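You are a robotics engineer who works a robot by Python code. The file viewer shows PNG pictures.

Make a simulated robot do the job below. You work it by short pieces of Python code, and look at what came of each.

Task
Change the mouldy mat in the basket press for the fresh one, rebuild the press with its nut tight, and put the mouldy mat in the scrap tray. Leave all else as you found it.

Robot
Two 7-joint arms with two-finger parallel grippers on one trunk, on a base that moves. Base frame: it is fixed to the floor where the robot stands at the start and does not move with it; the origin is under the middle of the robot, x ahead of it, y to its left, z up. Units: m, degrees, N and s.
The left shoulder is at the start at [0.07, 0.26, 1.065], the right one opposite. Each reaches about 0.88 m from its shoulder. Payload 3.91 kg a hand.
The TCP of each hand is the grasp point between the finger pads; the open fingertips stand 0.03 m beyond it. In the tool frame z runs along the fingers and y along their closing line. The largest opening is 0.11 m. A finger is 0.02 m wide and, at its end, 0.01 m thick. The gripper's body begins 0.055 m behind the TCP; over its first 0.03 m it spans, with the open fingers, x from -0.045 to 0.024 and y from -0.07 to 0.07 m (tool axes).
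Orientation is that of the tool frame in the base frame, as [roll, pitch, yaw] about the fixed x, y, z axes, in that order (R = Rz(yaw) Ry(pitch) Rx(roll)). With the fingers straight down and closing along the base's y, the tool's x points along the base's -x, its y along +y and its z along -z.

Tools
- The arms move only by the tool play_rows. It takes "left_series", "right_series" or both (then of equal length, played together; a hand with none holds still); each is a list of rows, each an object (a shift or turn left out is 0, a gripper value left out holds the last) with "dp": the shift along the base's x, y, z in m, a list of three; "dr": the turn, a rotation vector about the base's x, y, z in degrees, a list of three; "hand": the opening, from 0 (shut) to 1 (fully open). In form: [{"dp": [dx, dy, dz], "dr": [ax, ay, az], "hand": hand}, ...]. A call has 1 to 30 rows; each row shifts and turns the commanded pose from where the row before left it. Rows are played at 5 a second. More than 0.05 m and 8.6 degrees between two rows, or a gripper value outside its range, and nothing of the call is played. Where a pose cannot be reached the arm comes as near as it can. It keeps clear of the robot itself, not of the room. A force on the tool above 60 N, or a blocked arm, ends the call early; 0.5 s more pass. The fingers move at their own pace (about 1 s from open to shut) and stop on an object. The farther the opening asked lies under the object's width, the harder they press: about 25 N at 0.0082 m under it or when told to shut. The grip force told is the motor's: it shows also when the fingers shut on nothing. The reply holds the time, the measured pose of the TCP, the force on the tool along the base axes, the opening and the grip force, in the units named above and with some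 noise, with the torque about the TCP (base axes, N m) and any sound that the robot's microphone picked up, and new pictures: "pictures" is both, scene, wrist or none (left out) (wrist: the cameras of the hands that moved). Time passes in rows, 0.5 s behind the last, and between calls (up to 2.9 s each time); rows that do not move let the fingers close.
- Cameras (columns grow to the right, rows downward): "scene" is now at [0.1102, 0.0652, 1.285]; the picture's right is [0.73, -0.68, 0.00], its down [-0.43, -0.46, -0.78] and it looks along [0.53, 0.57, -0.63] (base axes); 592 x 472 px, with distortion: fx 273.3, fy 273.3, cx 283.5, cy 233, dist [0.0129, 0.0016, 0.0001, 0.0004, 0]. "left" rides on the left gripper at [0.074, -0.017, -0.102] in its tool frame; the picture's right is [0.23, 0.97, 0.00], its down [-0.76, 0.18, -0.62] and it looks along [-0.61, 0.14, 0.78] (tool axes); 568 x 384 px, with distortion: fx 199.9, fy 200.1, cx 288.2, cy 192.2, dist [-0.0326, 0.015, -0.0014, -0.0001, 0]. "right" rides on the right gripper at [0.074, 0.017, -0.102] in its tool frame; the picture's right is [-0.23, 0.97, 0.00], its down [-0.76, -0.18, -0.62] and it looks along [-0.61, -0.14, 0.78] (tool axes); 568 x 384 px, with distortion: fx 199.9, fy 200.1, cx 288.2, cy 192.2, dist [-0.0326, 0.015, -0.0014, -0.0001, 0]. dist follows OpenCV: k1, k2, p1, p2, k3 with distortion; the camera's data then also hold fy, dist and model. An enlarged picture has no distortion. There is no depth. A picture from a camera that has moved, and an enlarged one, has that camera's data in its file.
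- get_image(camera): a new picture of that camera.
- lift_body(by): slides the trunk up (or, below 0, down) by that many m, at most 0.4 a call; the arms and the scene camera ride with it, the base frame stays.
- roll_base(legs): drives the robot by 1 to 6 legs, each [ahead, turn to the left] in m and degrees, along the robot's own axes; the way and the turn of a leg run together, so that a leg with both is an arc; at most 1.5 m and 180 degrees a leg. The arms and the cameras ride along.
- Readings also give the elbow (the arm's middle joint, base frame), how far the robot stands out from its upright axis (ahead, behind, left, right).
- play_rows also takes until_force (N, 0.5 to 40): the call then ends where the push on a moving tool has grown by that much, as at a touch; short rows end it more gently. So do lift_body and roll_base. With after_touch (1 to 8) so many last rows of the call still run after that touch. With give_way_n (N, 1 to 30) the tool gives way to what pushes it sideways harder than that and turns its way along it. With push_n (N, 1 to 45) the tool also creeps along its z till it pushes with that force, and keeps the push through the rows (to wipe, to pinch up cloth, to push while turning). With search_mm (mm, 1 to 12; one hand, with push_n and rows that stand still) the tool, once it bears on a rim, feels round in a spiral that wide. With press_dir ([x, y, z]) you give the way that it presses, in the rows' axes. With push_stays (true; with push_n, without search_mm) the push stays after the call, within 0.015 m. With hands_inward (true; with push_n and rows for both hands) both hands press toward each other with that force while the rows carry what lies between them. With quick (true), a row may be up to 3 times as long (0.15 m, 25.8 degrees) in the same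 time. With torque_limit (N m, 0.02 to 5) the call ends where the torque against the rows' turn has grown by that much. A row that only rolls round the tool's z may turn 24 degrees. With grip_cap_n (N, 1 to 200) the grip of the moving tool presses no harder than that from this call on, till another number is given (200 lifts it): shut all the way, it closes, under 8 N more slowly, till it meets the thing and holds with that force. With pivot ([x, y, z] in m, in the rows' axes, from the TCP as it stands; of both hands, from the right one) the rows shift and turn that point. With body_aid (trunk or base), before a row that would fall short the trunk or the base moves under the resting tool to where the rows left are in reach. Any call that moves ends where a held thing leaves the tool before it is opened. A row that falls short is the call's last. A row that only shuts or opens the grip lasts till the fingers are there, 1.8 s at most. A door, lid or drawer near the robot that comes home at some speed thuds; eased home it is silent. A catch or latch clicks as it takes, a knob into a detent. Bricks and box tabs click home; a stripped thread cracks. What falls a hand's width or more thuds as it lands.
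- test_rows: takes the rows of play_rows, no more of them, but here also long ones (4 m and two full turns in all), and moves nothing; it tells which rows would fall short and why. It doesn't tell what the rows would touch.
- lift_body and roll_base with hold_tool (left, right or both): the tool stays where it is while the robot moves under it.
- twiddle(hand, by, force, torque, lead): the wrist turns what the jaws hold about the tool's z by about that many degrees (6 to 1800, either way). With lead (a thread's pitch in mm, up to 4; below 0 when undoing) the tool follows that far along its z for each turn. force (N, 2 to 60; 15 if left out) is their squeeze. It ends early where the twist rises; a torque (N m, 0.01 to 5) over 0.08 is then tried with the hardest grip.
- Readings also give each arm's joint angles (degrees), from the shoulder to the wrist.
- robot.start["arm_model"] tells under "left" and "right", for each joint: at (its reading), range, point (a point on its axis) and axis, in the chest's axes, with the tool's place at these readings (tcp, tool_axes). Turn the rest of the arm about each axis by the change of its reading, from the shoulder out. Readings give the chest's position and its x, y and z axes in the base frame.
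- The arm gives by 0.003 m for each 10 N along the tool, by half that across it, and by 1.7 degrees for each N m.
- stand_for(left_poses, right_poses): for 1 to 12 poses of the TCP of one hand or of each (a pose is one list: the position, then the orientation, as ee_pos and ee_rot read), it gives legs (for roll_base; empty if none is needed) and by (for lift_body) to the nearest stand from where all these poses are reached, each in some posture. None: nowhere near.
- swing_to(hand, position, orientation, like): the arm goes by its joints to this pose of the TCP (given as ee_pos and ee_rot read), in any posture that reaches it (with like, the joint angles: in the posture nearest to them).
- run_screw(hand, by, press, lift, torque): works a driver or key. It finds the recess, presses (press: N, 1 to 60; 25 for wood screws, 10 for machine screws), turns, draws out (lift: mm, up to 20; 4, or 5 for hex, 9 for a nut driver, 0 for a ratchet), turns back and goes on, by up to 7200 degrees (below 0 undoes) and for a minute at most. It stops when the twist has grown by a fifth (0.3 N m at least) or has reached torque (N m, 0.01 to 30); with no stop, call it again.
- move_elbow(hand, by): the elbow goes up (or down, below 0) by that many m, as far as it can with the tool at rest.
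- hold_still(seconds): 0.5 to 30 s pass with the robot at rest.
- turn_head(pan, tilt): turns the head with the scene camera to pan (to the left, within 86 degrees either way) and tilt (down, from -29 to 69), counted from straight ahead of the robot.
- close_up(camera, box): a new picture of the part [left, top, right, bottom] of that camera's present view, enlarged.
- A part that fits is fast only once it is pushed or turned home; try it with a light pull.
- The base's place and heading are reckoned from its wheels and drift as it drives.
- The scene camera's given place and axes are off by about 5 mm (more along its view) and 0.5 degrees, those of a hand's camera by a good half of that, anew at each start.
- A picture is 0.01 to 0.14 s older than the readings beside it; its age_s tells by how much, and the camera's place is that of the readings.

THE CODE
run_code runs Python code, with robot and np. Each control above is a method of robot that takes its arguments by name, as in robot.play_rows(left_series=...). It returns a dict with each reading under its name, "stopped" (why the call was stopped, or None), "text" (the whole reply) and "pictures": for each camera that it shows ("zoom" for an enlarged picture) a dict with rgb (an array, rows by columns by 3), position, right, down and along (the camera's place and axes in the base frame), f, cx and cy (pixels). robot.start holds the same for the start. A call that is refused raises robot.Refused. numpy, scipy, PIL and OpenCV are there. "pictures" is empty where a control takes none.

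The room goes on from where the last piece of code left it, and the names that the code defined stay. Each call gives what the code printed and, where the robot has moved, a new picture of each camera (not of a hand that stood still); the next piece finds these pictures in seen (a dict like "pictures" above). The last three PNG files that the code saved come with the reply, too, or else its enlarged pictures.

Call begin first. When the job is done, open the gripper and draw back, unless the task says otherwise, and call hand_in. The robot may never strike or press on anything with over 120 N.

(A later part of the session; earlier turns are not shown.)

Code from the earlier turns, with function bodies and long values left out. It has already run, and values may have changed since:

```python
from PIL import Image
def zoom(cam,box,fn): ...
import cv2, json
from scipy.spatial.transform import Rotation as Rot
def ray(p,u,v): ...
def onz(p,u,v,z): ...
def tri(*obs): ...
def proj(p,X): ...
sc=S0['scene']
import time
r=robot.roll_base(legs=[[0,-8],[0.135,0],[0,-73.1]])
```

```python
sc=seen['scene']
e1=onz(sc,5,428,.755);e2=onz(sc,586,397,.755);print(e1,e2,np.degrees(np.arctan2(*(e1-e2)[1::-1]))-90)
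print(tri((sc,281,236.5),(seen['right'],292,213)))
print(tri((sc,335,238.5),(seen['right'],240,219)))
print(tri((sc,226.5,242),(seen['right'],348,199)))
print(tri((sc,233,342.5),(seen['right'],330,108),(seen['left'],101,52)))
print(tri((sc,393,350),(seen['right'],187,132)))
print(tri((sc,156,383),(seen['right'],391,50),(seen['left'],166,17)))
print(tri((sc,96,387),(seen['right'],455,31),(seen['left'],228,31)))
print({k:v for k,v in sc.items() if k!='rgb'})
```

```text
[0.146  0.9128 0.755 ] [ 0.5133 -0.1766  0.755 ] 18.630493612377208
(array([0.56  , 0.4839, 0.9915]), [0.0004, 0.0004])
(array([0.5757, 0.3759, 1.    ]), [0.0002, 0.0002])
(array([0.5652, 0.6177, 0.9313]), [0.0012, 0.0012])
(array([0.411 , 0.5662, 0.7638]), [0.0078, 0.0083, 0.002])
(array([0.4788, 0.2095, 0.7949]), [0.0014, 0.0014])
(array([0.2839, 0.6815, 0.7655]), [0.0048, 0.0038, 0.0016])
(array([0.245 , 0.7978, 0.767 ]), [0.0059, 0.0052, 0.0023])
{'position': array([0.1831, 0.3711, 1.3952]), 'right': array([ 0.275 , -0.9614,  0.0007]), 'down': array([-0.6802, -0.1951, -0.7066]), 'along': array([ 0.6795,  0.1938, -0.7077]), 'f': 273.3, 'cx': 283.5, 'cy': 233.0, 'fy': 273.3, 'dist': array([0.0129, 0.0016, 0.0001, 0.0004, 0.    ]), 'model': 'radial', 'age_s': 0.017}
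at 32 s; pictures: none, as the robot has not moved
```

```python
TH=np.radians(18.5); O=np.array([0.56,0.484,0.]); RW=Rot.from_euler('z',TH).as_matrix()
def W2B(p): return O+RW@np.array(p,float)
def B2W(p): return RW.T@(np.array(p,float)-O)
def wc(p):
    q=dict(p); q['position']=B2W(p['position'])
    for k in('right','down','along'): q[k]=RW.T@np.array(p[k])
    return q
ST={'r':r}
def upd(r):
    if 'left_ee_pos' in r: ST['r']=r
    return r
def pose(h,r=None):
    r=r or ST['r']
    return B2W(r[h+'_ee_pos']),RW.T@Rot.from_euler('xyz',r[h+'_ee_rot'],degrees=True).as_matrix()
def ori(z,y):
    z=np.array(z,float);z/=np.linalg.norm(z);y=np.array(y,float);y=y-z*(y@z);y/=np.linalg.norm(y)
    return np.stack([np.cross(y,z),y,z],1)
def Rz(d): return Rot.from_euler('z',d,degrees=True).as_matrix()
def Rax(ax,d):
    ax=np.array(ax,float);return Rot.from_rotvec(ax/np.linalg.norm(ax)*np.radians(d)).as_matrix()
DOWN=ori([0,0,-1],[0,1,0])
def down(yaw=0): return Rz(yaw)@DOWN
def mkrows(p0,R0,p1,R1,step=0.04,astep=7.5,n=None,hand=None):
    dp=RW@(np.array(p1,float)-p0); rv=RW@np.degrees(Rot.from_matrix(R1@R0.T).as_rotvec())
    if n is None: n=max(1,int(np.ceil(max(np.linalg.norm(dp)/step,np.linalg.norm(rv)/astep)-1e-9)))
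    rows=[{'dp':(dp/n).tolist(),'dr':(rv/n).tolist()} for i in range(n)]
    if hand is not None:
        for x in rows: x['hand']=float(hand)
    return rows
def extra(r):
    keys=('clock','left_','right_','trunk travel','robot x','stands out','chest','head pan','stops so far')
    return [l for l in r['text'].split('\n') if not l.startswith(keys)]
def rep(h,r=None):
    r=r or ST['r'];p,R=pose(h,r)
    print(h,'p',p,'z',R[:,2].round(3),'y',R[:,1].round(3),'F',(RW.T@np.array(r[h+'_contact_force'])).round(1),'T',(RW.T@np.array(r[h+'_ft_torque'])).round(2),'open',r[h+'_opening'],'grip',r[h+'_finger_force'],'q',r[h+'_joint angles'],*extra(r))
class Stop(Exception): pass
def play(h,rows,ok=False,**kw):
    for i in range(0,len(rows),30):
        r=upd(robot.play_rows(**{h+'_series':rows[i:i+30]},**kw))
        if r['stopped']:
            if ok: return r
            rep(h); raise Stop(r['stopped'])
    return r
def test(h,p,R,p0=None,R0=None):
    a,b=pose(h)
    rows=mkrows(a,b,p,R,n=1) if p0 is None else mkrows(a,b,p0,R0,n=1)+mkrows(np.array(p0),R0,p,R,n=1)
    t=robot.test_rows(**{h+'_series':rows}); return t
def go(h,p=None,R=None,step=0.04,astep=7.5,hand=None,ok=False,**kw):
    p0,R0=pose(h)
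    p=p0 if p is None else np.array(p,float); R=R0 if R is None else R
    r=play(h,mkrows(p0,R0,p,R,step,astep,hand=hand),ok=ok,**kw)
    p1,R1=pose(h); e=np.linalg.norm(p1-p); ea=np.degrees(Rot.from_matrix(R1@R.T).magnitude())
    if (e>0.006 or ea>2.5) and not ok:
        rep(h); raise Stop('off by %.4f m %.1f deg'%(e,ea))
    return r
def rel(h,d,step=0.02,hand=None,ok=False,**kw):
    return play(h,mkrows(np.zeros(3),np.eye(3),d,np.eye(3),step,hand=hand),ok=ok,**kw)
def grip(h,w,**kw):
    return play(h,[{'hand':float(np.clip(w/0.11,0,1))}],**kw)
def swing(h,p,R,like=None):
    kw={} if like is None else {'like':list(like)}
    return upd(robot.swing_to(hand=h,position=W2B(p).tolist(),orientation=Rot.from_matrix(RW@R).as_euler('xyz',degrees=True).tolist(),**kw))
def img(cam): return wc(robot.get_image(camera=cam)['pictures'][cam])
def save(p,fn,s=2):
    im=Image.fromarray(p['rgb']); im.resize((im.width*s,im.height*s),Image.LANCZOS).save(fn)
def zm(cam,box,fn=None):
    p=wc(robot.close_up(camera=cam,box=[int(x) for x in box])['pictures']['zoom'])
    # return in doubled pixel units (as saved)
    im=Image.fromarray(p['rgb']); im=im.resize((im.width*2,im.height*2),Image.LANCZOS)
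    q=dict(p); q['rgb']=np.array(im); q['f']=p['f']*2; q['fy']=p.get('fy',p['f'])*2; q['cx']=p['cx']*2+.5; q['cy']=p['cy']*2+.5
    if fn: im.save(fn)
    return q
rep('left');rep('right')
t=test('right',[-0.18,-0.28,1.12],down(0));print(t.keys(),t['text'])
t=test('left',[-0.18,0.28,1.12],down(0));print(t['text'])
```

```text
left p [-0.1432  0.5369  1.189 ] z [-0.002 -0.002 -1.   ] y [ 0.045  0.999 -0.002] F [-0.1 -0.2  1.7] T [0.   0.03 0.01] open 0.1099 grip 0.2 q [-1.7, 134.1, 6.3, 106.0, -78.6, 43.0, 113.7]
right p [-0.2116  0.0498  1.1898] z [-0.    -0.002 -1.   ] y [ 0.045  0.999 -0.002] F [-0.3 -0.6 -0.6] T [-0.02 -0.02 -0.04] open 0.1101 grip 0.0 q [133.0, -4.2, -79.0, 107.8, -80.5, 42.4, -149.9]
dict_keys(['stopped', 'text', 'right hand would fall short', 'pictures']) right hand would fall short: row 1 (row 1: joint 5, 7 at its end (1 is at the shoulder); short by 0.037 m and 1.0 degrees; the last pose is in reach with the trunk moved by -0.1 m; with body_aid the robot looks for a place from which the rows are in reach)
left hand would fall short: row 1 (row 1: joint 2, 7 at its end (1 is at the shoulder); short by 0.053 m and 0.0 degrees; another posture of the arm reaches the last pose; with body_aid the robot looks for a place from which the rows are in reach)
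at 32 s; pictures: scene
```

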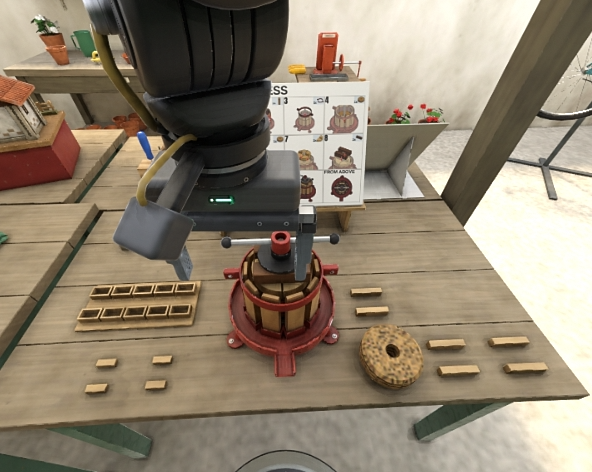

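```python
from scipy.optimize import least_squares
AM=robot.start['arm_model']
def _rod(ax,t):
    K=np.array([[0,-ax[2],ax[1]],[ax[2],0,-ax[0]],[-ax[1],ax[0],0]])
    return np.eye(3)+np.sin(t)*K+(1-np.cos(t))*K@K
for h in AM:
    m=AM[h]; m['ax']=[np.array(a)/np.linalg.norm(a) for a in m['axis']]; m['pt']=[np.array(a) for a in m['point']]
def fkc(h,q,full=False):
    m=AM[h];R=np.eye(3);t=np.zeros(3);pts=[];axs=[]
    for i in range(7):
        pts.append(R@m['pt'][i]+t);axs.append(R@m['ax'][i])
        Ri=_rod(m['ax'][i],np.radians(q[i]-m['at'][i]));ti=m['pt'][i]-Ri@m['pt'][i]
        t=R@ti+t;R=R@Ri
    p=R@np.array(m['tcp'])+t;Rt=R@np.array(m['tool_axes']).T
    return (p,Rt,pts,axs) if full else (p,Rt)
def chest(dz=0):
    r=ST['r'];return B2W(r['chest position'])+[0,0,dz],RW.T@np.array(r['chest axes']).T
def fk(h,q,dz=0):
    c,C=chest(dz);p,R,pts,axs=fkc(h,q,True);return c+C@p,C@R,[c+C@x for x in pts]
for h in('left','right'):
    p,R,pts=fk(h,ST['r'][h+'_joint angles']);print(p-pose(h)[0],np.degrees(Rot.from_matrix(R@pose(h)[1].T).magnitude()),pts[3],B2W(ST['r'][h+'_elbow']))
RG=np.array(AM['left']['range'],float)
def ik(h,p,R,q0,dz=0,shift=(0,0),it=60,center=0.3):
    c,C=chest(dz);c=c+[shift[0],shift[1],0];pc=C.T@(np.array(p)-c);Rc=C.T@R
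    q=np.array(q0,float);mid=RG.mean(1);half=(RG[:,1]-RG[:,0])/2
    for k in range(it):
        pp,RR,pts,axs=fkc(h,q,True)
        e=np.r_[pc-pp,0.3*Rot.from_matrix(Rc@RR.T).as_rotvec()]
        J=np.array([np.r_[np.cross(axs[i],pp-pts[i]),0.3*axs[i]] for i in range(7)]).T
        Jp=J.T@np.linalg.inv(J@J.T+1e-4*np.eye(6))
        u=(q-mid)/half; g=-center*u**5*(1 if k<it-8 else 0)
        dq=Jp@e+(np.eye(7)-Jp@J)@g
        n=np.abs(dq).max()
        if n>0.3:dq*=0.3/n
        q=np.clip(q+np.degrees(dq),RG[:,0]+1,RG[:,1]-1)
    return q,np.linalg.norm(e)
def marg(q): return float(np.min(np.minimum(q-RG[:,0],RG[:,1]-q)))
rng=np.random.default_rng(0)
def iks(h,p,R,dz=0,n=14,shift=(0,0),show=True):
    out=[]
    for k in range(n):
        q0=ST['r'][h+'_joint angles'] if k==0 else rng.uniform(RG[:,0]*.8,RG[:,1]*.8)
        q,e=ik(h,p,R,q0,dz,shift)
        if e<1e-3 and not any(np.abs(q-x).max()<20 for x in out): out.append(q)
    out.sort(key=lambda q:-marg(q))
    if show:
        for q in out: print('  ',q.round(0),'marg %.0f'%marg(q),'elbow',(fk(h,q,dz)[2][3]+[shift[0],shift[1],0]).round(2))
    return out
print(chest())
for h,s in(('right',-1),('left',1)):
  for dz in(0,0.15):
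    for p in ([0,0,1.0],[-0.1,s*0.28,0.85]):
        print(h,dz,p);iks(h,p,down(0),dz)
```

```text
[-0.0007 -0.0003  0.0007] 0.1575870040090489 [-0.3954  0.5417  1.4487] [-0.3915  0.5407  1.4497]
[-0.0007  0.0004  0.0001] 0.14731461297819093 [-0.1968 -0.1995  1.4446] [-0.1984 -0.2     1.4467]
(array([-0.5275,  0.0178,  1.1841]), array([[ 0.999 ,  0.0449, -0.0001],
       [-0.0449,  0.999 ,  0.0008],
       [ 0.0001, -0.0007,  1.    ]]))
right 0 [0, 0, 1.0]
right 0 [-0.1, -0.28, 0.85]
   [  94.   41. -112.  119.  -72.   -7.  163.] marg 9 elbow [-0.18 -0.49  1.19]
right 0.15 [0, 0, 1.0]
   [  89.   -3. -103.   74.  -77.    2.  166.] marg 6 elbow [-0.09 -0.21  1.32]
right 0.15 [-0.1, -0.28, 0.85]
   [ 65.  40. -98. 100. -69. -23. 145.] marg 15 elbow [-0.2  -0.48  1.2 ]
   [   7.    8.  -11.  104.   27. -111.  -17.] marg 4 elbow [-0.4  -0.3   0.97]
left 0 [0, 0, 1.0]
left 0 [-0.1, 0.28, 0.85]
left 0.15 [0, 0, 1.0]
   [  88.   -1. -103.   76.  -78.    1.  171.] marg 1 elbow [-0.07  0.22  1.32]
left 0.15 [-0.1, 0.28, 0.85]
   [ 64.  42. -98. 105. -70. -25. 152.] marg 14 elbow [-0.17  0.49  1.2 ]
   [   2.   -0.    4.  109.   -1. -111.   -0.] marg 4 elbow [-0.4   0.27  0.96]
   [   4.   12.  -15.  108.   34. -113.  -14.] marg 2 elbow [-0.39  0.34  0.96]
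at 32 s; pictures: none, as the robot has not moved
```

```python
def ik(h,p,R,q0,dz=0,shift=(0,0),w=0.004,near=0.0):
    c,C=chest(dz);c=c+[shift[0],shift[1],0];pc=C.T@(np.array(p)-c);Rc=C.T@R
    mid=RG.mean(1);half=(RG[:,1]-RG[:,0])/2;q0=np.clip(np.array(q0,float),RG[:,0]+.6,RG[:,1]-.6)
    def f(q,w):
        pp,RR=fkc(h,q);u=(q-mid)/half
        return np.r_[pp-pc,0.3*Rot.from_matrix(RR@Rc.T).as_rotvec(),w*u**4,near*(q-q0)/57]
    def jac(q,w):
        pp,RR,pts,axs=fkc(h,q,True);u=(q-mid)/half
        J=np.array([np.r_[np.cross(axs[i],pp-pts[i]),0.3*axs[i]] for i in range(7)]).T*np.pi/180
        return np.vstack([J,np.diag(4*w*u**3/half),near*np.eye(7)/57])
    s=least_squares(f,q0,jac,bounds=(RG[:,0]+.5,RG[:,1]-.5),args=(w,),max_nfev=50)
    return s.x,np.linalg.norm(f(s.x,w)[:6])
t0=time.time()
for h,s in(('right',-1),):
  for dz in(0,0.1,0.2):
    for p in ([0,0,1.0],[0,0,0.85],[-0.1,s*0.28,0.85]):
      for yaw in (180,):
        print(h,dz,p,yaw);iks(h,p,down(yaw),dz,n=8)
print(time.time()-t0)
```

```text
right 0 [0, 0, 1.0] 180
   [ 116.   -5. -117.   85.  -63.   29.   -3.] marg 18 elbow [-0.12 -0.2   1.34]
right 0 [0, 0, 0.85] 180
   [  96.   -6. -117.   78.  -64.   11.   -8.] marg 17 elbow [-0.09 -0.2   1.21]
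right 0 [-0.1, -0.28, 0.85] 180
   [  99.   40. -120.  119.  -66.   -6.  -16.] marg 18 elbow [-0.17 -0.48  1.22]
   [113. -22. 146. 120.  39.  -2.   1.] marg 1 elbow [-0.12 -0.13  1.3 ]
right 0.1 [0, 0, 1.0] 180
   [ 103.   -5. -117.   82.  -64.   17.   -5.] marg 18 elbow [-0.1  -0.2   1.35]
right 0.1 [0, 0, 0.85] 180
   [  81.   -7. -114.   65.  -65.    1.  -19.] marg 16 elbow [-0.1  -0.19  1.21]
   [  28.  -17.  -20.   75.  -18. -107. -140.] marg 6 elbow [-0.27 -0.13  0.98]
   [  36.  -14.  -49.   65.   64. -111.  162.] marg 4 elbow [-0.23 -0.15  1.  ]
right 0.1 [-0.1, -0.28, 0.85] 180
   [  81.   39. -114.  108.  -63.  -16.  -26.] marg 21 elbow [-0.17 -0.48  1.22]
   [ 97. -22. 145. 110.  38. -10.   7.] marg 1 elbow [-0.11 -0.14  1.3 ]
right 0.2 [0, 0, 1.0] 180
   [  89.   -6. -116.   72.  -65.    6.  -12.] marg 17 elbow [-0.09 -0.19  1.36]
right 0.2 [0, 0, 0.85] 180
   [ 40. -11. -32.  43. -60. -76. -93.] marg 12 elbow [-0.21 -0.17  1.12]
   [ 63. -11. -99.  38. -66. -13. -44.] marg 12 elbow [-0.14 -0.16  1.21]
right 0.2 [-0.1, -0.28, 0.85] 180
   [  63.   37. -104.   92.  -60.  -22.  -41.] marg 24 elbow [-0.2  -0.46  1.23]
   [   9.    9.  -19.   93.   53. -104.  143.] marg 11 elbow [-0.39 -0.3   1.02]
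   [ 81. -22. 140.  95.  37. -12.  16.] marg 1 elbow [-0.11 -0.14  1.3 ]
1.7416229248046875
at 32 s; pictures: none, as the robot has not moved
```

```python
go('right',[-0.2,-0.05,1.19],down(-90))
go('right',[-0.17,-0.27,1.12],down(-179))
rep('right')
go('left',[-0.12,0.5,1.17],down(90))
go('left',[-0.12,0.35,1.12],down(179))
rep('left')
sA=img('scene')
zA=zm('scene',[215,225,350,380],'a.png')
zB=zm('scene',[250,275,320,340],'b.png')
```

```text
right p [-0.1691 -0.2696  1.12  ] z [-0.005  0.003 -1.   ] y [ 0.023 -1.    -0.003] F [-0.3 -0.1  0.4] T [-0.02 -0.    0.05] open 0.1101 grip 0.1 q [142.8, 42.4, -114.7, 135.7, -71.3, 35.7, -2.9] right joints allow a turn about the tool's z of: [170.0, -170.0]
left p [-0.1305  0.5141  1.1784] z [ 0.002  0.005 -1.   ] y [-0.783  0.623  0.002] F [ 0.4 -0.3 -0.3] T [ 0.04 -0.01  0.02] open 0.1099 grip 0.0 q [-6.5, 129.9, 16.8, 107.8, -83.4, 39.6, 172.5] left hand out of reach, approached as far as the arm can: row 9 (row 9: joint 5, 7 at its end (1 is at the shoulder); short by 0.004 m and 7.0 degrees) left joints allow a turn about the tool's z of: [350.0, 0.0]
Traceback (most recent call last):
  File "code13", line 5, in <module>
    go('left',[-0.12,0.5,1.17],down(90))
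    ~~^^^^^^^^^^^^^^^^^^^^^^^^^^^^^^^^^^
  File "code10", line 55, in go
    rep(h); raise Stop('off by %.4f m %.1f deg'%(e,ea))
            ^^^^^^^^^^^^^^^^^^^^^^^^^^^^^^^^^^^^^^^^^^^
Stop: off by 0.0195 m 38.5 deg
at 40 s; pictures: scene, right, left
```

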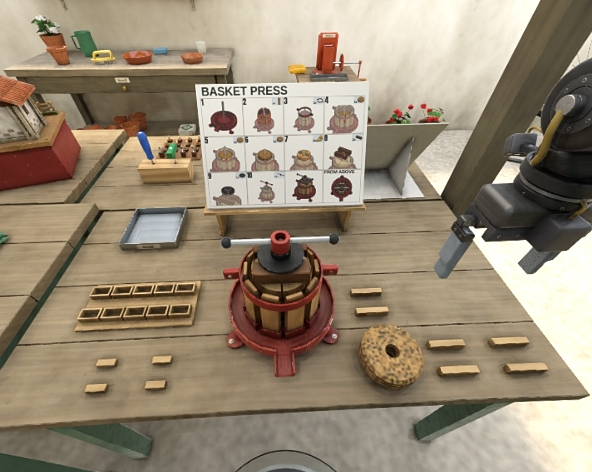

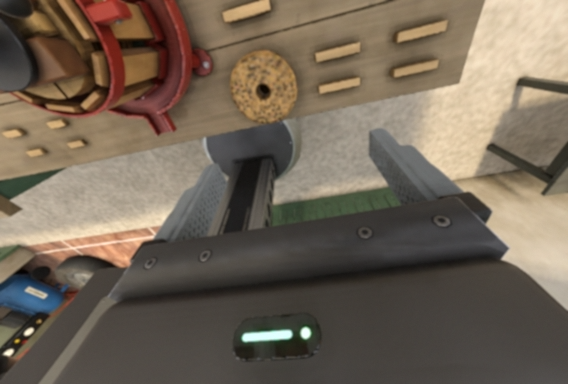

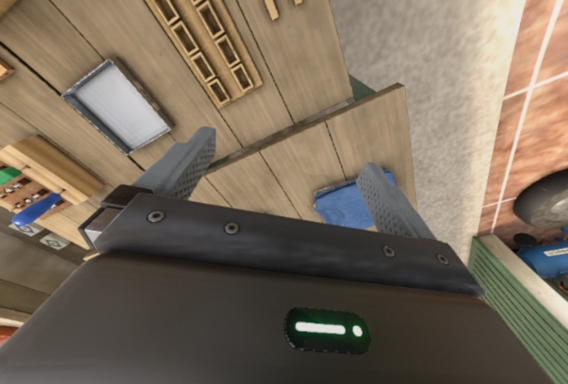

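```python
s=iks('left',[-0.1,0.38,1.13],down(180))
r=swing('left',[-0.1,0.38,1.13],down(180),like=s[0]);rep('left')
sA=img('scene')
zA=zm('scene',[215,225,350,380],'a.png')
zB=zm('scene',[250,275,320,340],'b.png')
```

```text
[-22. 136.  32. 122. -66.  36. -26.] marg 11 elbow [-0.31  0.52  1.44]
   [ 152.   49. -135.  121.  -77.   35.  -27.] marg 7 elbow [-0.29  0.54  1.41]
   [146. -17. 123. 122.  50.  38. -10.] marg 6 elbow [-0.23  0.18  1.48]
left p [-0.1008  0.3805  1.1304] z [ 0.002 -0.002 -1.   ] y [ 0.002 -1.     0.002] F [-0.6 -0.1 -0.4] T [-0.01  0.01  0.04] open 0.1099 grip 0.0 q [-21.1, 136.7, 31.7, 122.1, -65.4, 36.2, -25.3]
at 44 s; pictures: scene, left, a.png, b.png
```

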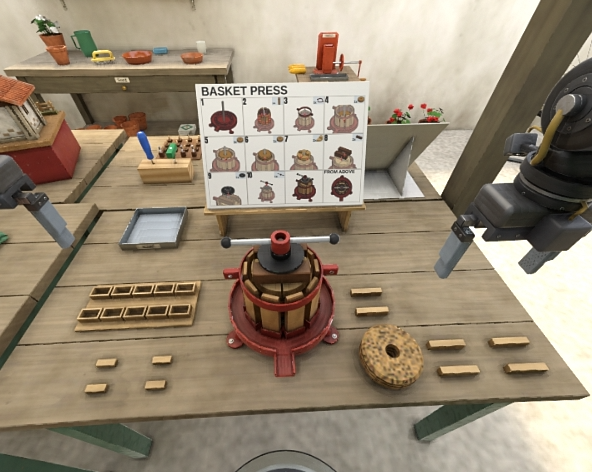

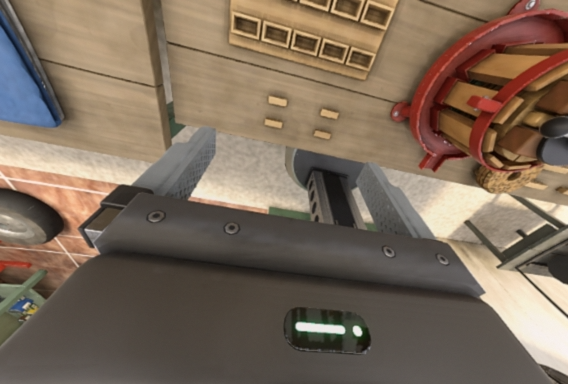

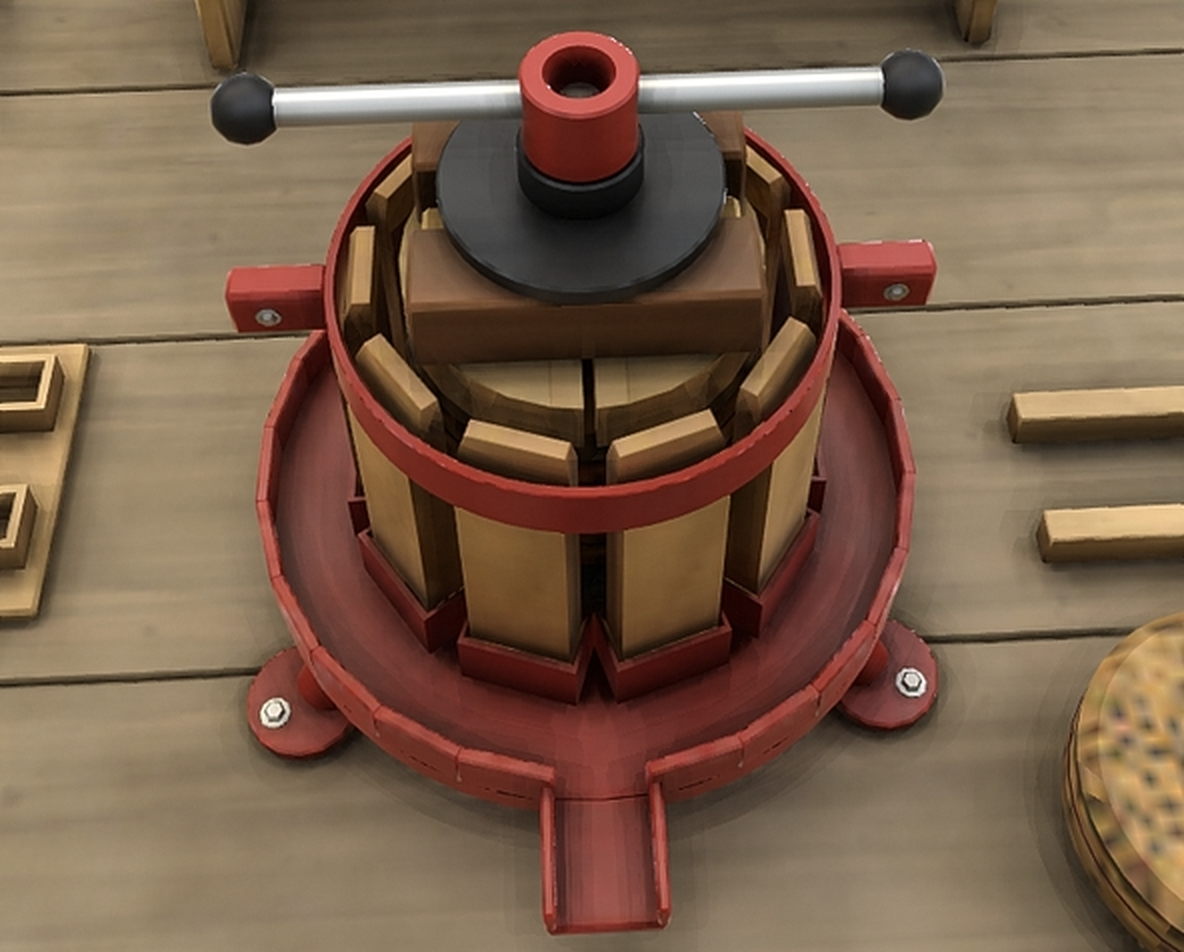

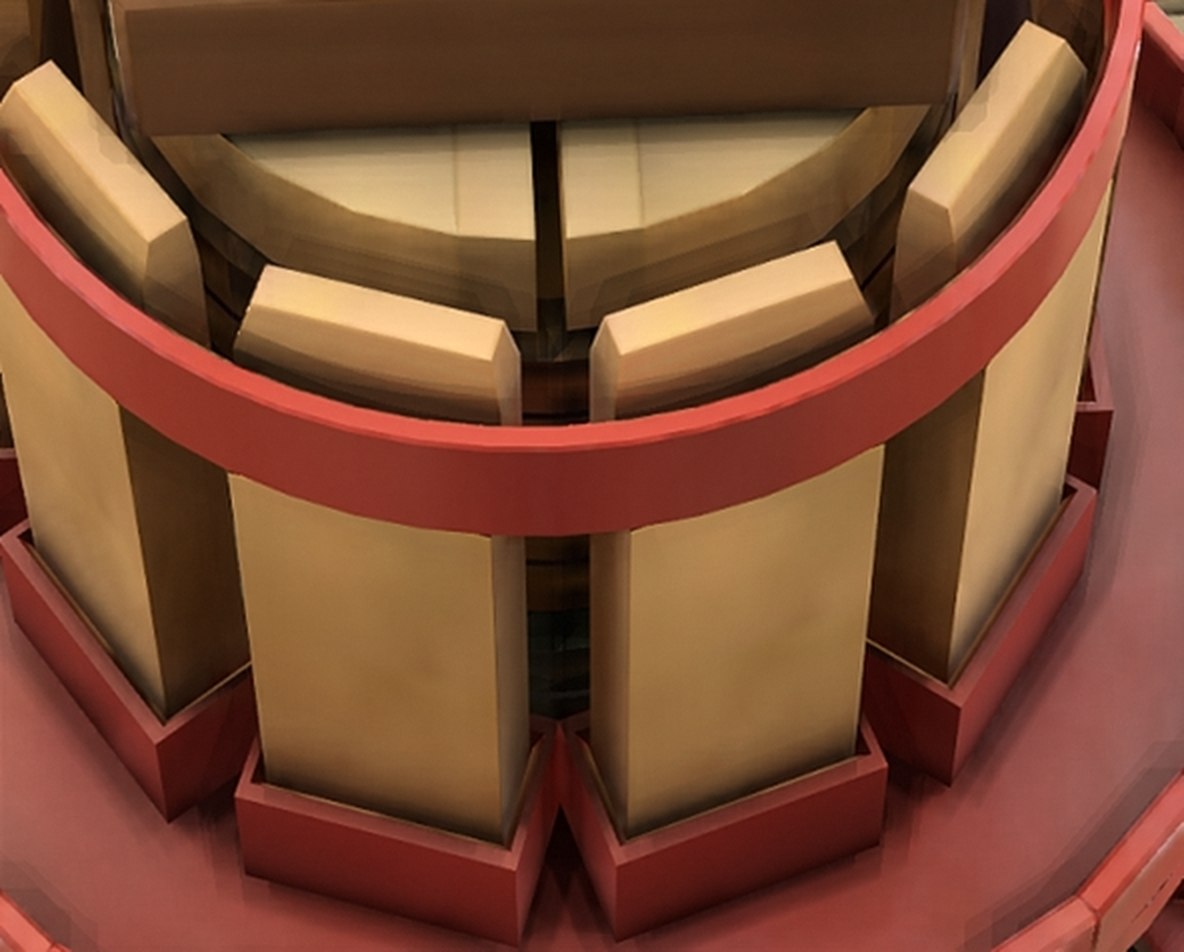

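```python
zR=zm('right',[0,0,230,155],'a.png')
zL=zm('left',[370,0,568,190],'b.png')
zM=zm('scene',[340,275,560,410],'c.png')
```

```text
at 44 s; pictures: a.png, b.png, c.png
```

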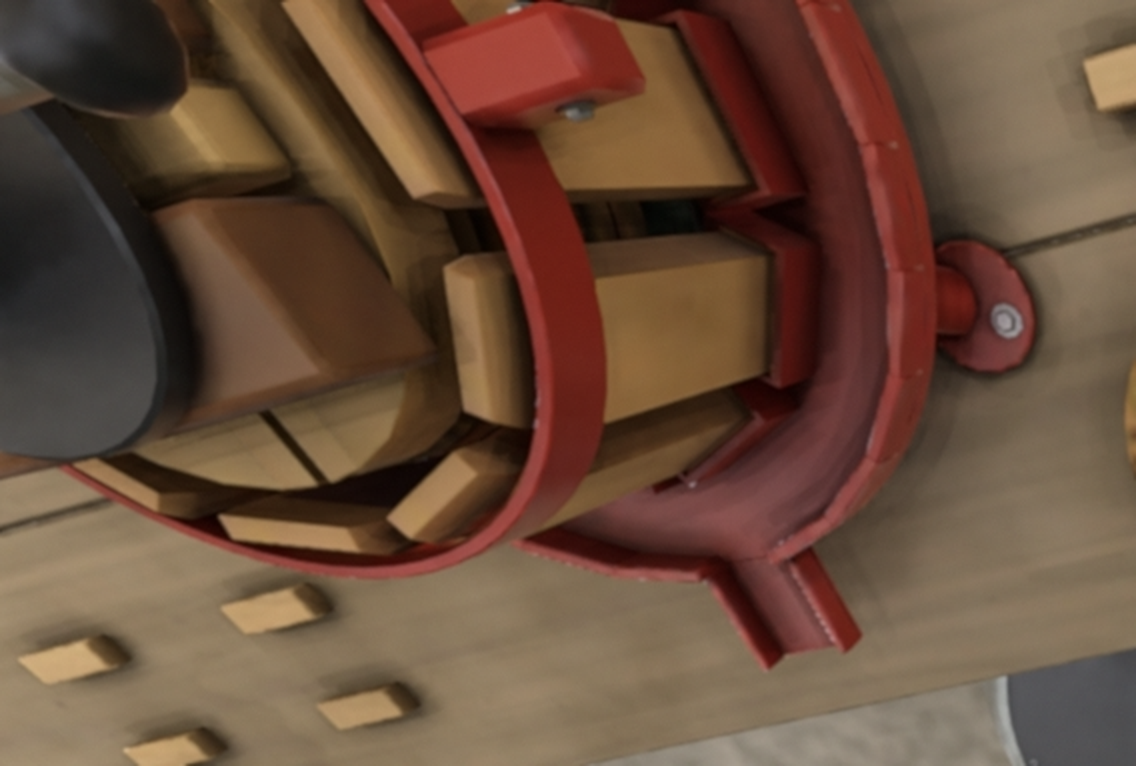

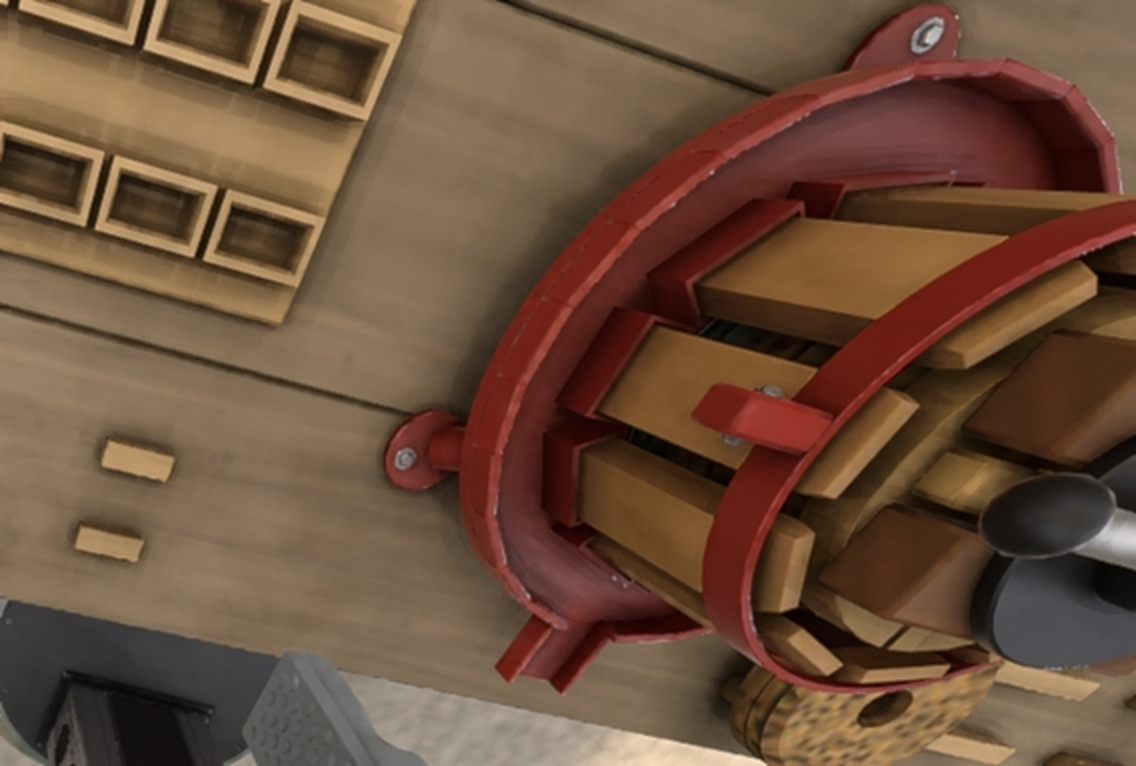

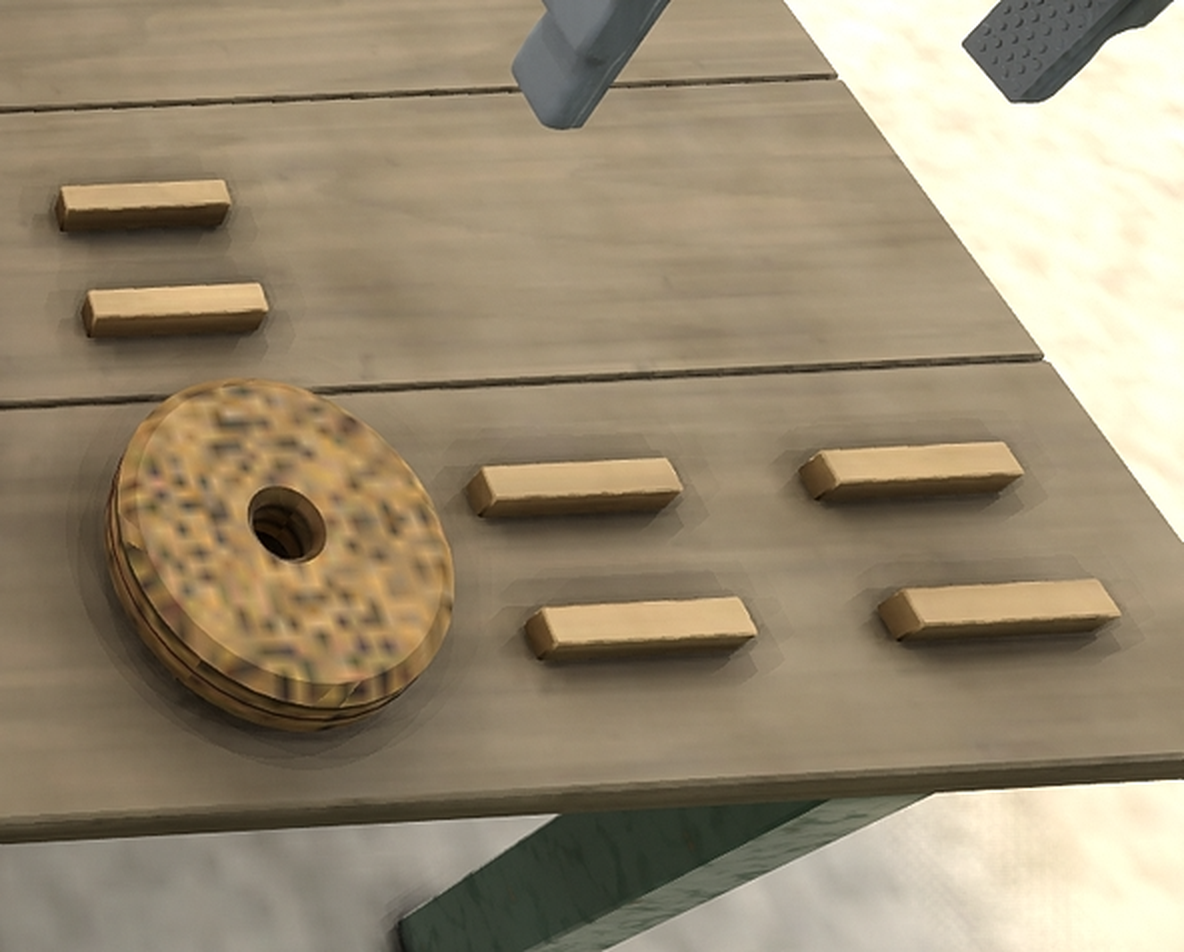

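```python
print('footR',tri((zA,910,681),(zR,1007,320)))
print('footL',tri((zA,275,711),(zL,404,458)))
print('earR bolt',tri((zA,896,291),(zR,577,111)))
print('earL bolt',tri((zA,268,317),(zL,733,440)))
print('stave R-front corner',tri((zA,793,317),(zR,444,268)))
print('stave L-front corner',tri((zA,380,335),(zL,812,532)))
print('block R front',tri((zA,763,282),(zR,320,378)))
print('mat hole',tri((zM,287,524),(zL,886,708)))
print('spout',tri((zA,663,915),(zR,860,634),(zL,564,692)))
for n,uv in dict(b1=(145,195),b2=(177,300),b3=(580,478),b4=(648,620),b5=(920,461),b6=(1012,602)).items(): print(n,onz(zM,*uv,.766))
for z in(.79,.80,.81):print(z,onz(zM,287,524,z),onz(zM,250,378,z),onz(zM,325,708,z))
Rv=Rax([1,0,0],72)@down(90)
print(Rv)
iks('right',[-0.13,-0.47,0.87],Rv)
Rv2=Rax([0,-1,0],72)@down(0)
iks('right',[-0.27,-0.28,0.87],Rv2)
```

```text
footR (array([-0.1106, -0.1195,  0.7642]), [0.0018, 0.0018])
footL (array([-0.1092,  0.1223,  0.7589]), [0.0019, 0.0019])
earR bolt (array([-0.0482, -0.1038,  0.9308]), [0.0021, 0.0021])
earL bolt (array([-0.0471,  0.1075,  0.9277]), [0.0025, 0.0025])
stave R-front corner (array([-0.069 , -0.0644,  0.9476]), [0.0025, 0.0025])
stave L-front corner (array([-0.067 ,  0.0672,  0.9432]), [0.0027, 0.0027])
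block R front (array([-0.0827, -0.0512,  0.9836]), [0.0014, 0.0014])
mat hole (array([-0.1682, -0.2289,  0.8121]), [0.0028, 0.0028])
spout (array([-0.2033, -0.0202,  0.8122]), [0.0047, 0.0025, 0.0034])
b1 [ 0.0073 -0.2279  0.766 ]
b2 [-0.0496 -0.2281  0.766 ]
b3 [-0.1396 -0.3763  0.766 ]
b4 [-0.1968 -0.377   0.766 ]
b5 [-0.1388 -0.525   0.766 ]
b6 [-0.1964 -0.526   0.766 ]
0.79 [-0.1624 -0.236   0.79  ] [-0.1006 -0.2402  0.79  ] [-0.2291 -0.2283  0.79  ]
0.8 [-0.1662 -0.2319  0.8   ] [-0.1055 -0.236   0.8   ] [-0.2318 -0.2243  0.8   ]
0.81 [-0.17   -0.2278  0.81  ] [-0.1103 -0.2319  0.81  ] [-0.2345 -0.2204  0.81  ]
[[-0.     -1.      0.    ]
 [-0.309   0.      0.9511]
 [-0.9511  0.     -0.309 ]]
   [  76.   68. -112.   68.  -52.   80.    3.] marg 32 elbow [-0.33 -0.59  1.13]
at 44 s; pictures: none, as the robot has not moved
```

```python
print(test('right',[-0.17,-0.45,0.87],Rv,[-0.17,-0.45,1.0],Rv)['text'])
go('right',[-0.17,-0.45,1.0],Rv)
go('right',[-0.17,-0.43,0.87],Rv);rep('right')
p=img('right');uv=proj(p,[-0.168,-0.229,0.79])[0];print(uv,p['position'])
z1=zm('right',[uv[0]-70,max(0,uv[1]-47),uv[0]+70,max(0,uv[1]-47)+94],'a.png')
```

```text
every row is in reach
right p [-0.1688 -0.429   0.8705] z [ 0.007  0.949 -0.314] y [-1.     0.006 -0.003] F [-0.9  0.9 -0.5] T [-0.   -0.01  0.  ] open 0.1101 grip 0.1 q [81.1, 77.5, -121.4, 88.2, -25.8, 69.2, 25.1] right joints allow a turn about the tool's z of: [160.0, -210.0]
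[286.1026  88.2445] [-0.1857 -0.5502  0.8326]
at 49 s; pictures: scene, right, a.png
```

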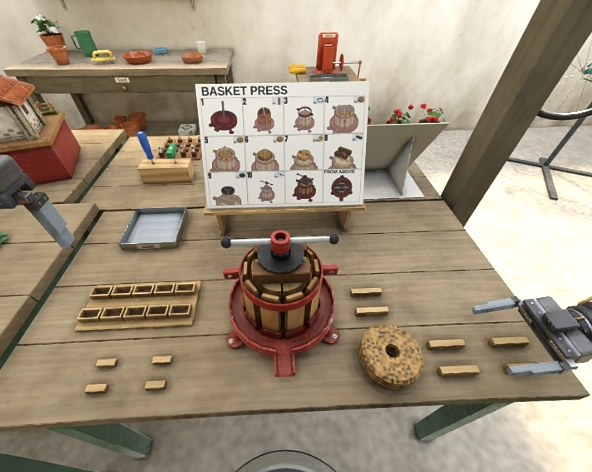

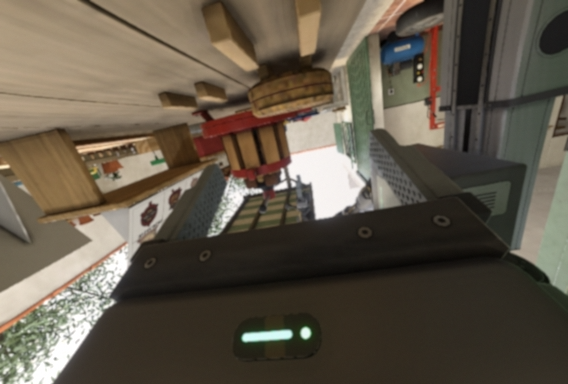

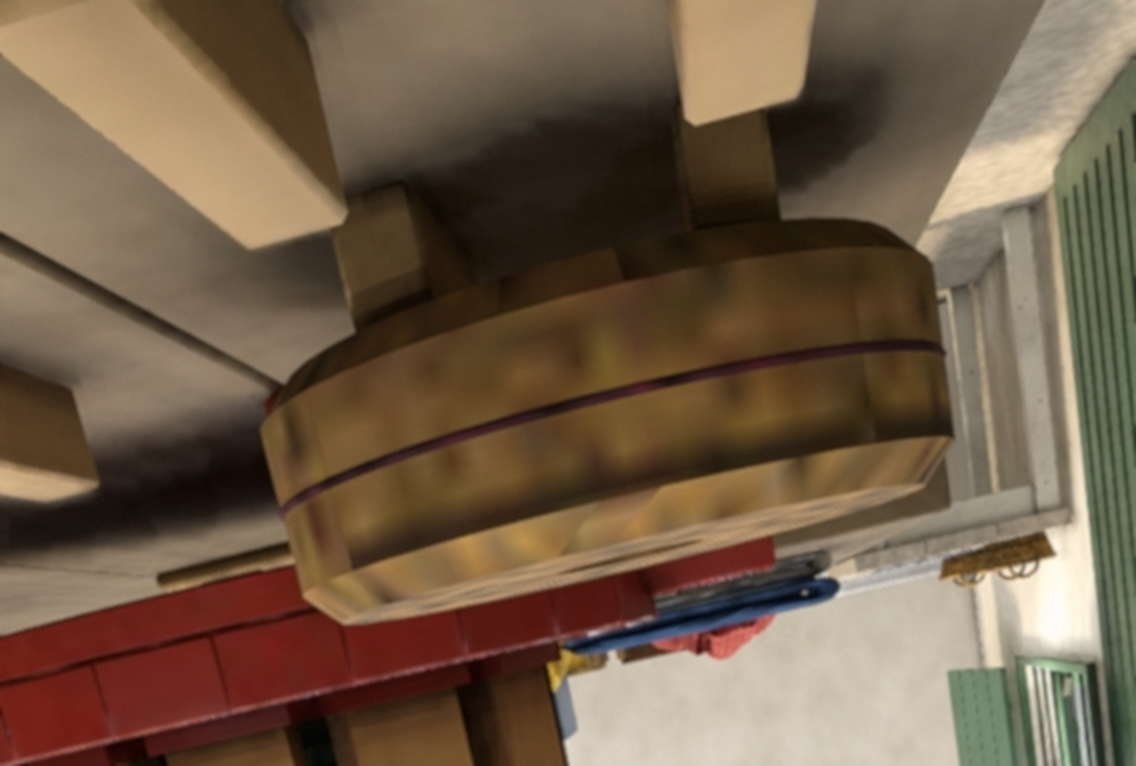

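```python
def YT(yaw,tilt=0): return Rz(yaw)@Rax([0,-1,0],tilt)@DOWN
def yt(R):
    y=R[:,1];yaw=np.degrees(np.arctan2(-y[0],y[1]))%360
    z=Rz(-yaw)@R[:,2];return yaw,np.degrees(np.arctan2(z[0],-z[2]))
def ytrows(p0,R0,p,yaw,tilt,step=0.04,astep=7.5,n=None):
    y0,t0=yt(R0);p=np.array(p,float)
    if n is None: n=max(1,int(np.ceil(max(np.linalg.norm(p-p0)/step,np.hypot(yaw-y0,tilt-t0)/astep))))
    E=Rot.from_matrix(YT(y0,t0).T@R0).as_rotvec()
    rows=[];pp,RR=p0,R0
    for i in range(1,n+1):
        s=i/n;pn=p0+(p-p0)*s;Rn=YT(y0+(yaw-y0)*s,t0+(tilt-t0)*s)@Rot.from_rotvec(E*(1-s)).as_matrix()
        rows+=mkrows(pp,RR,pn,Rn,n=1);pp,RR=pn,Rn
    return rows
def gy(h,p,yaw=None,tilt=None,step=0.04,astep=7.5,hand=None,ok=False,check=True,**kw):
    p0,R0=pose(h);y0,t0=yt(R0)
    yaw=y0 if yaw is None else yaw; tilt=t0 if tilt is None else tilt
    p=p0 if p is None else p
    rows=ytrows(p0,R0,p,yaw,tilt,step,astep)
    if check:
        t=robot.test_rows(**{h+'_series':ytrows(p0,R0,p,yaw,tilt,n=min(30,len(rows)))})
        if 'every row is in reach' not in t['text']: raise Stop(t['text'])
    if hand is not None:
        for x in rows:x['hand']=hand/0.11
    r=play(h,rows,ok=ok,**kw)
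    p1,R1=pose(h); e=np.linalg.norm(p1-p); ea=np.degrees(Rot.from_matrix(R1@YT(yaw,tilt).T).magnitude())
    if (e>0.006 or ea>2.5) and not ok:
        rep(h); raise Stop('off by %.4f m %.1f deg'%(e,ea))
    return r
FEAT={'fR':[-0.1106,-0.1195,0.761],'fL':[-0.1092,0.1223,0.761],'fB':[0.10,0.0,0.761]}
FEAT['bL']=onz(zA,243,108,1.025);FEAT['bR']=onz(zA,912,84,1.025);print(FEAT)
OBS=[]
def snapfeat(cam,half=0.02):
    p=img(cam);out=[]
    for k,X in FEAT.items():
        d=np.array(X)-p['position']
        if d@p['along']<0.05: continue
        u,v=proj(p,X)[0];H,Wd=p['rgb'].shape[:2]
        if cam!='scene' and v>215: continue
        if not(8<u<Wd-8 and 8<v<H-8): continue
        s=max(16,half*p['f']/(d@p['along']));sw=s*Wd/H
        x0=np.clip(u-sw,0,Wd-2*sw-1);y0=np.clip(v-s,0,H-2*s-1)
        z=wc(robot.close_up(camera=cam,box=[int(x0),int(y0),int(x0+2*sw),int(y0+2*s)])['pictures']['zoom'])
        OBS.append(dict(cam=cam,k=k,z=z,pose=None if cam=='scene' else pose(cam),base=p))
gy('right',[-0.17,-0.43,1.0],90,72)
for P,y,t in [([-0.12,-0.22,0.97],70,0),([-0.05,-0.16,1.12],95,0),([0.05,-0.1,1.13],160,0),([0.02,0.03,1.13],230,0),([-0.12,0.05,1.12],290,0),([-0.15,-0.04,1.12],200,-25),([-0.16,-0.08,1.11],40,0),([-0.12,-0.22,1.12],270,-35)]:
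    try:
        gy('right',[P[0],P[1],max(P[2],pose('right')[0][2])] if P[2]<1.1 else [*pose('right')[0][:2],max(1.11,pose('right')[0][2])],check=False)
        gy('right',P,y,t); upd(robot.hold_still(seconds=0.5)); snapfeat('right')
    except Stop as e: print(P,y,t,e)
def montage(obs,fn,cols=6,w=236):
    ims=[]
    for i,o in obs:
        im=o['z']['rgb'].copy();u,v=proj(o['z'],FEAT[o['k']])[0]
        cv2.drawMarker(im,(int(u),int(v)),(0,255,0),cv2.MARKER_CROSS,20,2)
        if o.get('uv') is not None: cv2.drawMarker(im,(int(o['uv'][0]),int(o['uv'][1])),(0,255,255),cv2.MARKER_TILTED_CROSS,30,2)
        im=cv2.resize(im,(w,int(w*384/568)),interpolation=cv2.INTER_AREA);cv2.putText(im,'%d %s'%(i,o['k']),(3,16),0,0.55,(255,255,0),2);ims.append(im)
    while len(ims)%cols: ims.append(ims[0]*0)
    Image.fromarray(np.vstack([np.hstack(ims[i:i+cols]) for i in range(0,len(ims),cols)])).save(fn)
montage(list(enumerate(OBS)),'a.png')
```

```text
{'fR': [-0.1106, -0.1195, 0.761], 'fL': [-0.1092, 0.1223, 0.761], 'fB': [0.1, 0.0, 0.761], 'bL': array([-0.0441,  0.103 ,  1.025 ]), 'bR': array([-0.0429, -0.0989,  1.025 ])}
at 86 s; pictures: scene, right, a.png
```

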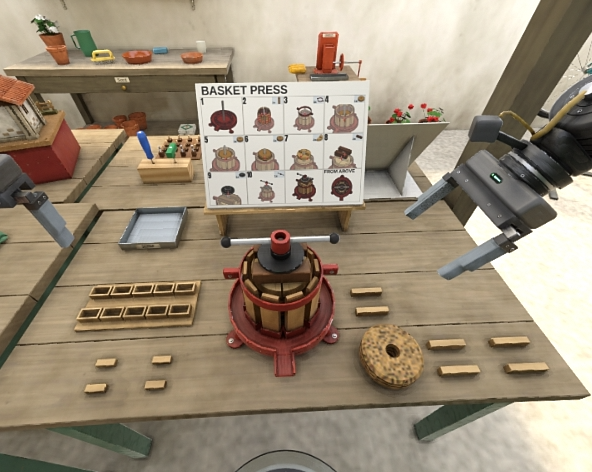

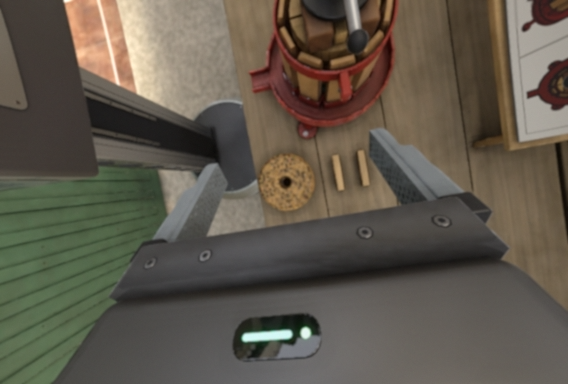

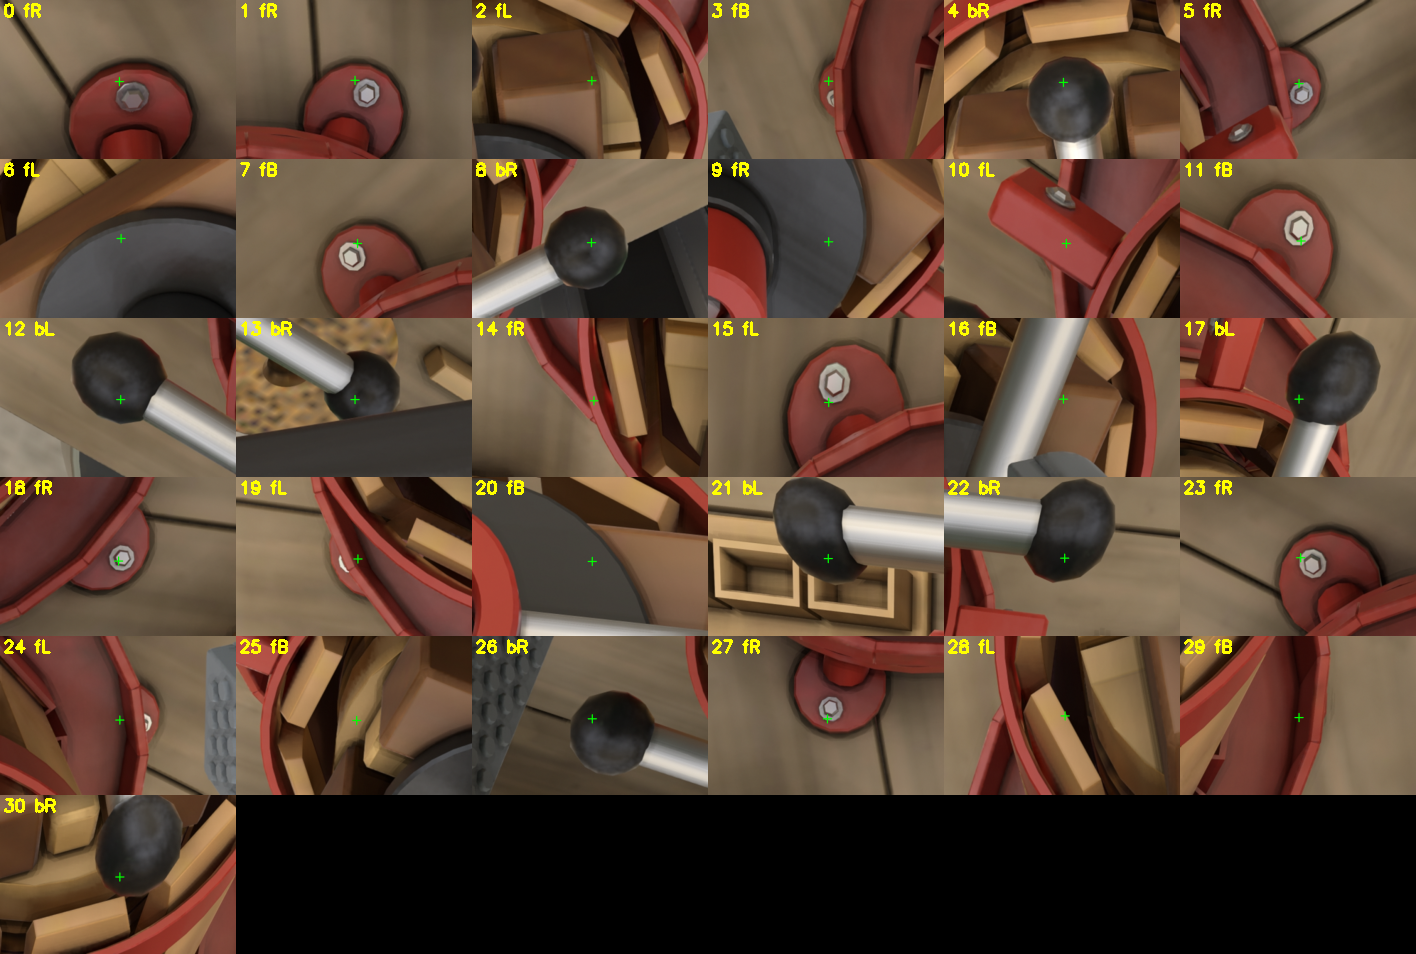

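```python
def setuv(d,i0=0,cols=6,w=236,h=159):
    for i,(u,v) in d.items():
        k=i-i0;o=OBS[i];H,Wd=o['z']['rgb'].shape[:2]
        o['uv']=((u-(k%cols)*w+.5)*Wd/w-.5,(v-(k//cols)*h+.5)*H/h-.5)
setuv({0:(132,97),1:(367,94),4:(1069,99),5:(1301,93),7:(351,257),8:(586,248),11:(1299,228),12:(119,377),15:(834,382),17:(1334,378),18:(122,558),21:(824,530),22:(1065,529),23:(1311,563),26:(611,732),27:(831,707),30:(139,843)})
gy('right',[-0.13,-0.36,1.12],200,0)
n0=len(OBS);print(n0)
snapfeat('scene')
for P,y,t in [([-0.12,0.22,0.97],290,0),([-0.05,0.16,1.12],265,0),([0.05,0.1,1.13],200,0),([0.02,-0.03,1.13],130,0),([-0.12,-0.05,1.12],70,0),([-0.15,0.04,1.12],160,-25),([-0.16,0.08,1.11],320,0),([-0.12,0.22,1.12],90,-35)]:
    try:
        gy('left',[P[0],P[1],max(P[2],pose('left')[0][2])] if P[2]<1.1 else [*pose('left')[0][:2],max(1.11,pose('left')[0][2])],check=False)
        gy('left',P,y,t); upd(robot.hold_still(seconds=0.5)); snapfeat('left')
    except Stop as e: print(P,y,t,e)
montage(list(enumerate(OBS))[n0:],'a.png');rep('left')
```

```text
31
[-0.05, 0.16, 1.12] 265 0 left hand would fall short: row 2, 3, 4 (row 2: joint 2, 5 at its end (1 is at the shoulder); short by 0.022 m and 5.0 degrees; another posture of the arm reaches the last pose; with body_aid the robot looks for a place from which the rows are in reach)
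[0.05, 0.1, 1.13] 200 0 left hand would fall short: row 2, 3, 4, 5, 6, 7, 8, 9, 10, 11, 12 (row 2: joint 2, 5 at its end (1 is at the shoulder); short by 0.008 m and 3.0 degrees; another posture of the arm reaches the last pose; with body_aid the robot looks for a place from which the rows are in reach)
[0.02, -0.03, 1.13] 130 0 left hand would fall short: row 2, 3, 4, 5, 6, 7, 8, 9, 10, 11, 12, 13, 14, 15, 16, 17, 18, 19, 20, 21, 22 (row 2: joint 2, 5 at its end (1 is at the shoulder); short by 0.005 m and 2.0 degrees; another posture of the arm reaches the last pose; with body_aid the robot looks for a place from which the rows are in reach)
[-0.12, -0.05, 1.12] 70 0 left hand would fall short: row 3, 4, 5, 6, 7, 8, 9, 10, 11, 12, 13, 14, 15, 16, 17, 18, 19, 20, 21, 22, 23, 24, 25, 26, 27, 28, 29, 30 (row 3: joint 2, 5 at its end (1 is at the shoulder); short by 0.005 m and 3.0 degrees; another posture of the arm reaches the last pose; with body_aid the robot looks for a place from which the rows are in reach)
[-0.15, 0.04, 1.12] 160 -25 left hand would fall short: row 2, 3, 4, 5, 6, 7, 8, 9, 10, 11, 12, 13, 14, 15, 16, 17, 18 (row 2: joint 2, 5 at its end (1 is at the shoulder); short by 0.008 m and 5.0 degrees; another posture of the arm reaches the last pose; with body_aid the robot looks for a place from which the rows are in reach)
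[-0.16, 0.08, 1.11] 320 0 left hand would fall short: row 1, 2, 3, 4, 5 (row 1: joint 2, 5 at its end (1 is at the shoulder); short by 0.006 m and 1.0 degrees; another posture of the arm reaches the last pose; with body_aid the robot looks for a place from which the rows are in reach)
[-0.12, 0.22, 1.12] 90 -35 left hand would fall short: row 4, 5, 7, 10 (row 4: joint 2, 5 at its end (1 is at the shoulder); short by 0.002 m and 4.0 degrees; another posture of the arm reaches the last pose; with body_aid the robot looks for a place from which the rows are in reach)
left p [-0.1191  0.2231  1.1116] z [-0.006 -0.    -1.   ] y [ 0.94   0.34  -0.005] F [0.2 0.2 0.1] T [-0.03  0.01  0.  ] open 0.1099 grip 0.1 q [-42.9, 146.0, 68.2, 129.8, -69.7, 33.5, 116.7] left joints allow a turn about the tool's z of: [290.0, -50.0]
at 98 s; pictures: scene, right, left, a.png
```

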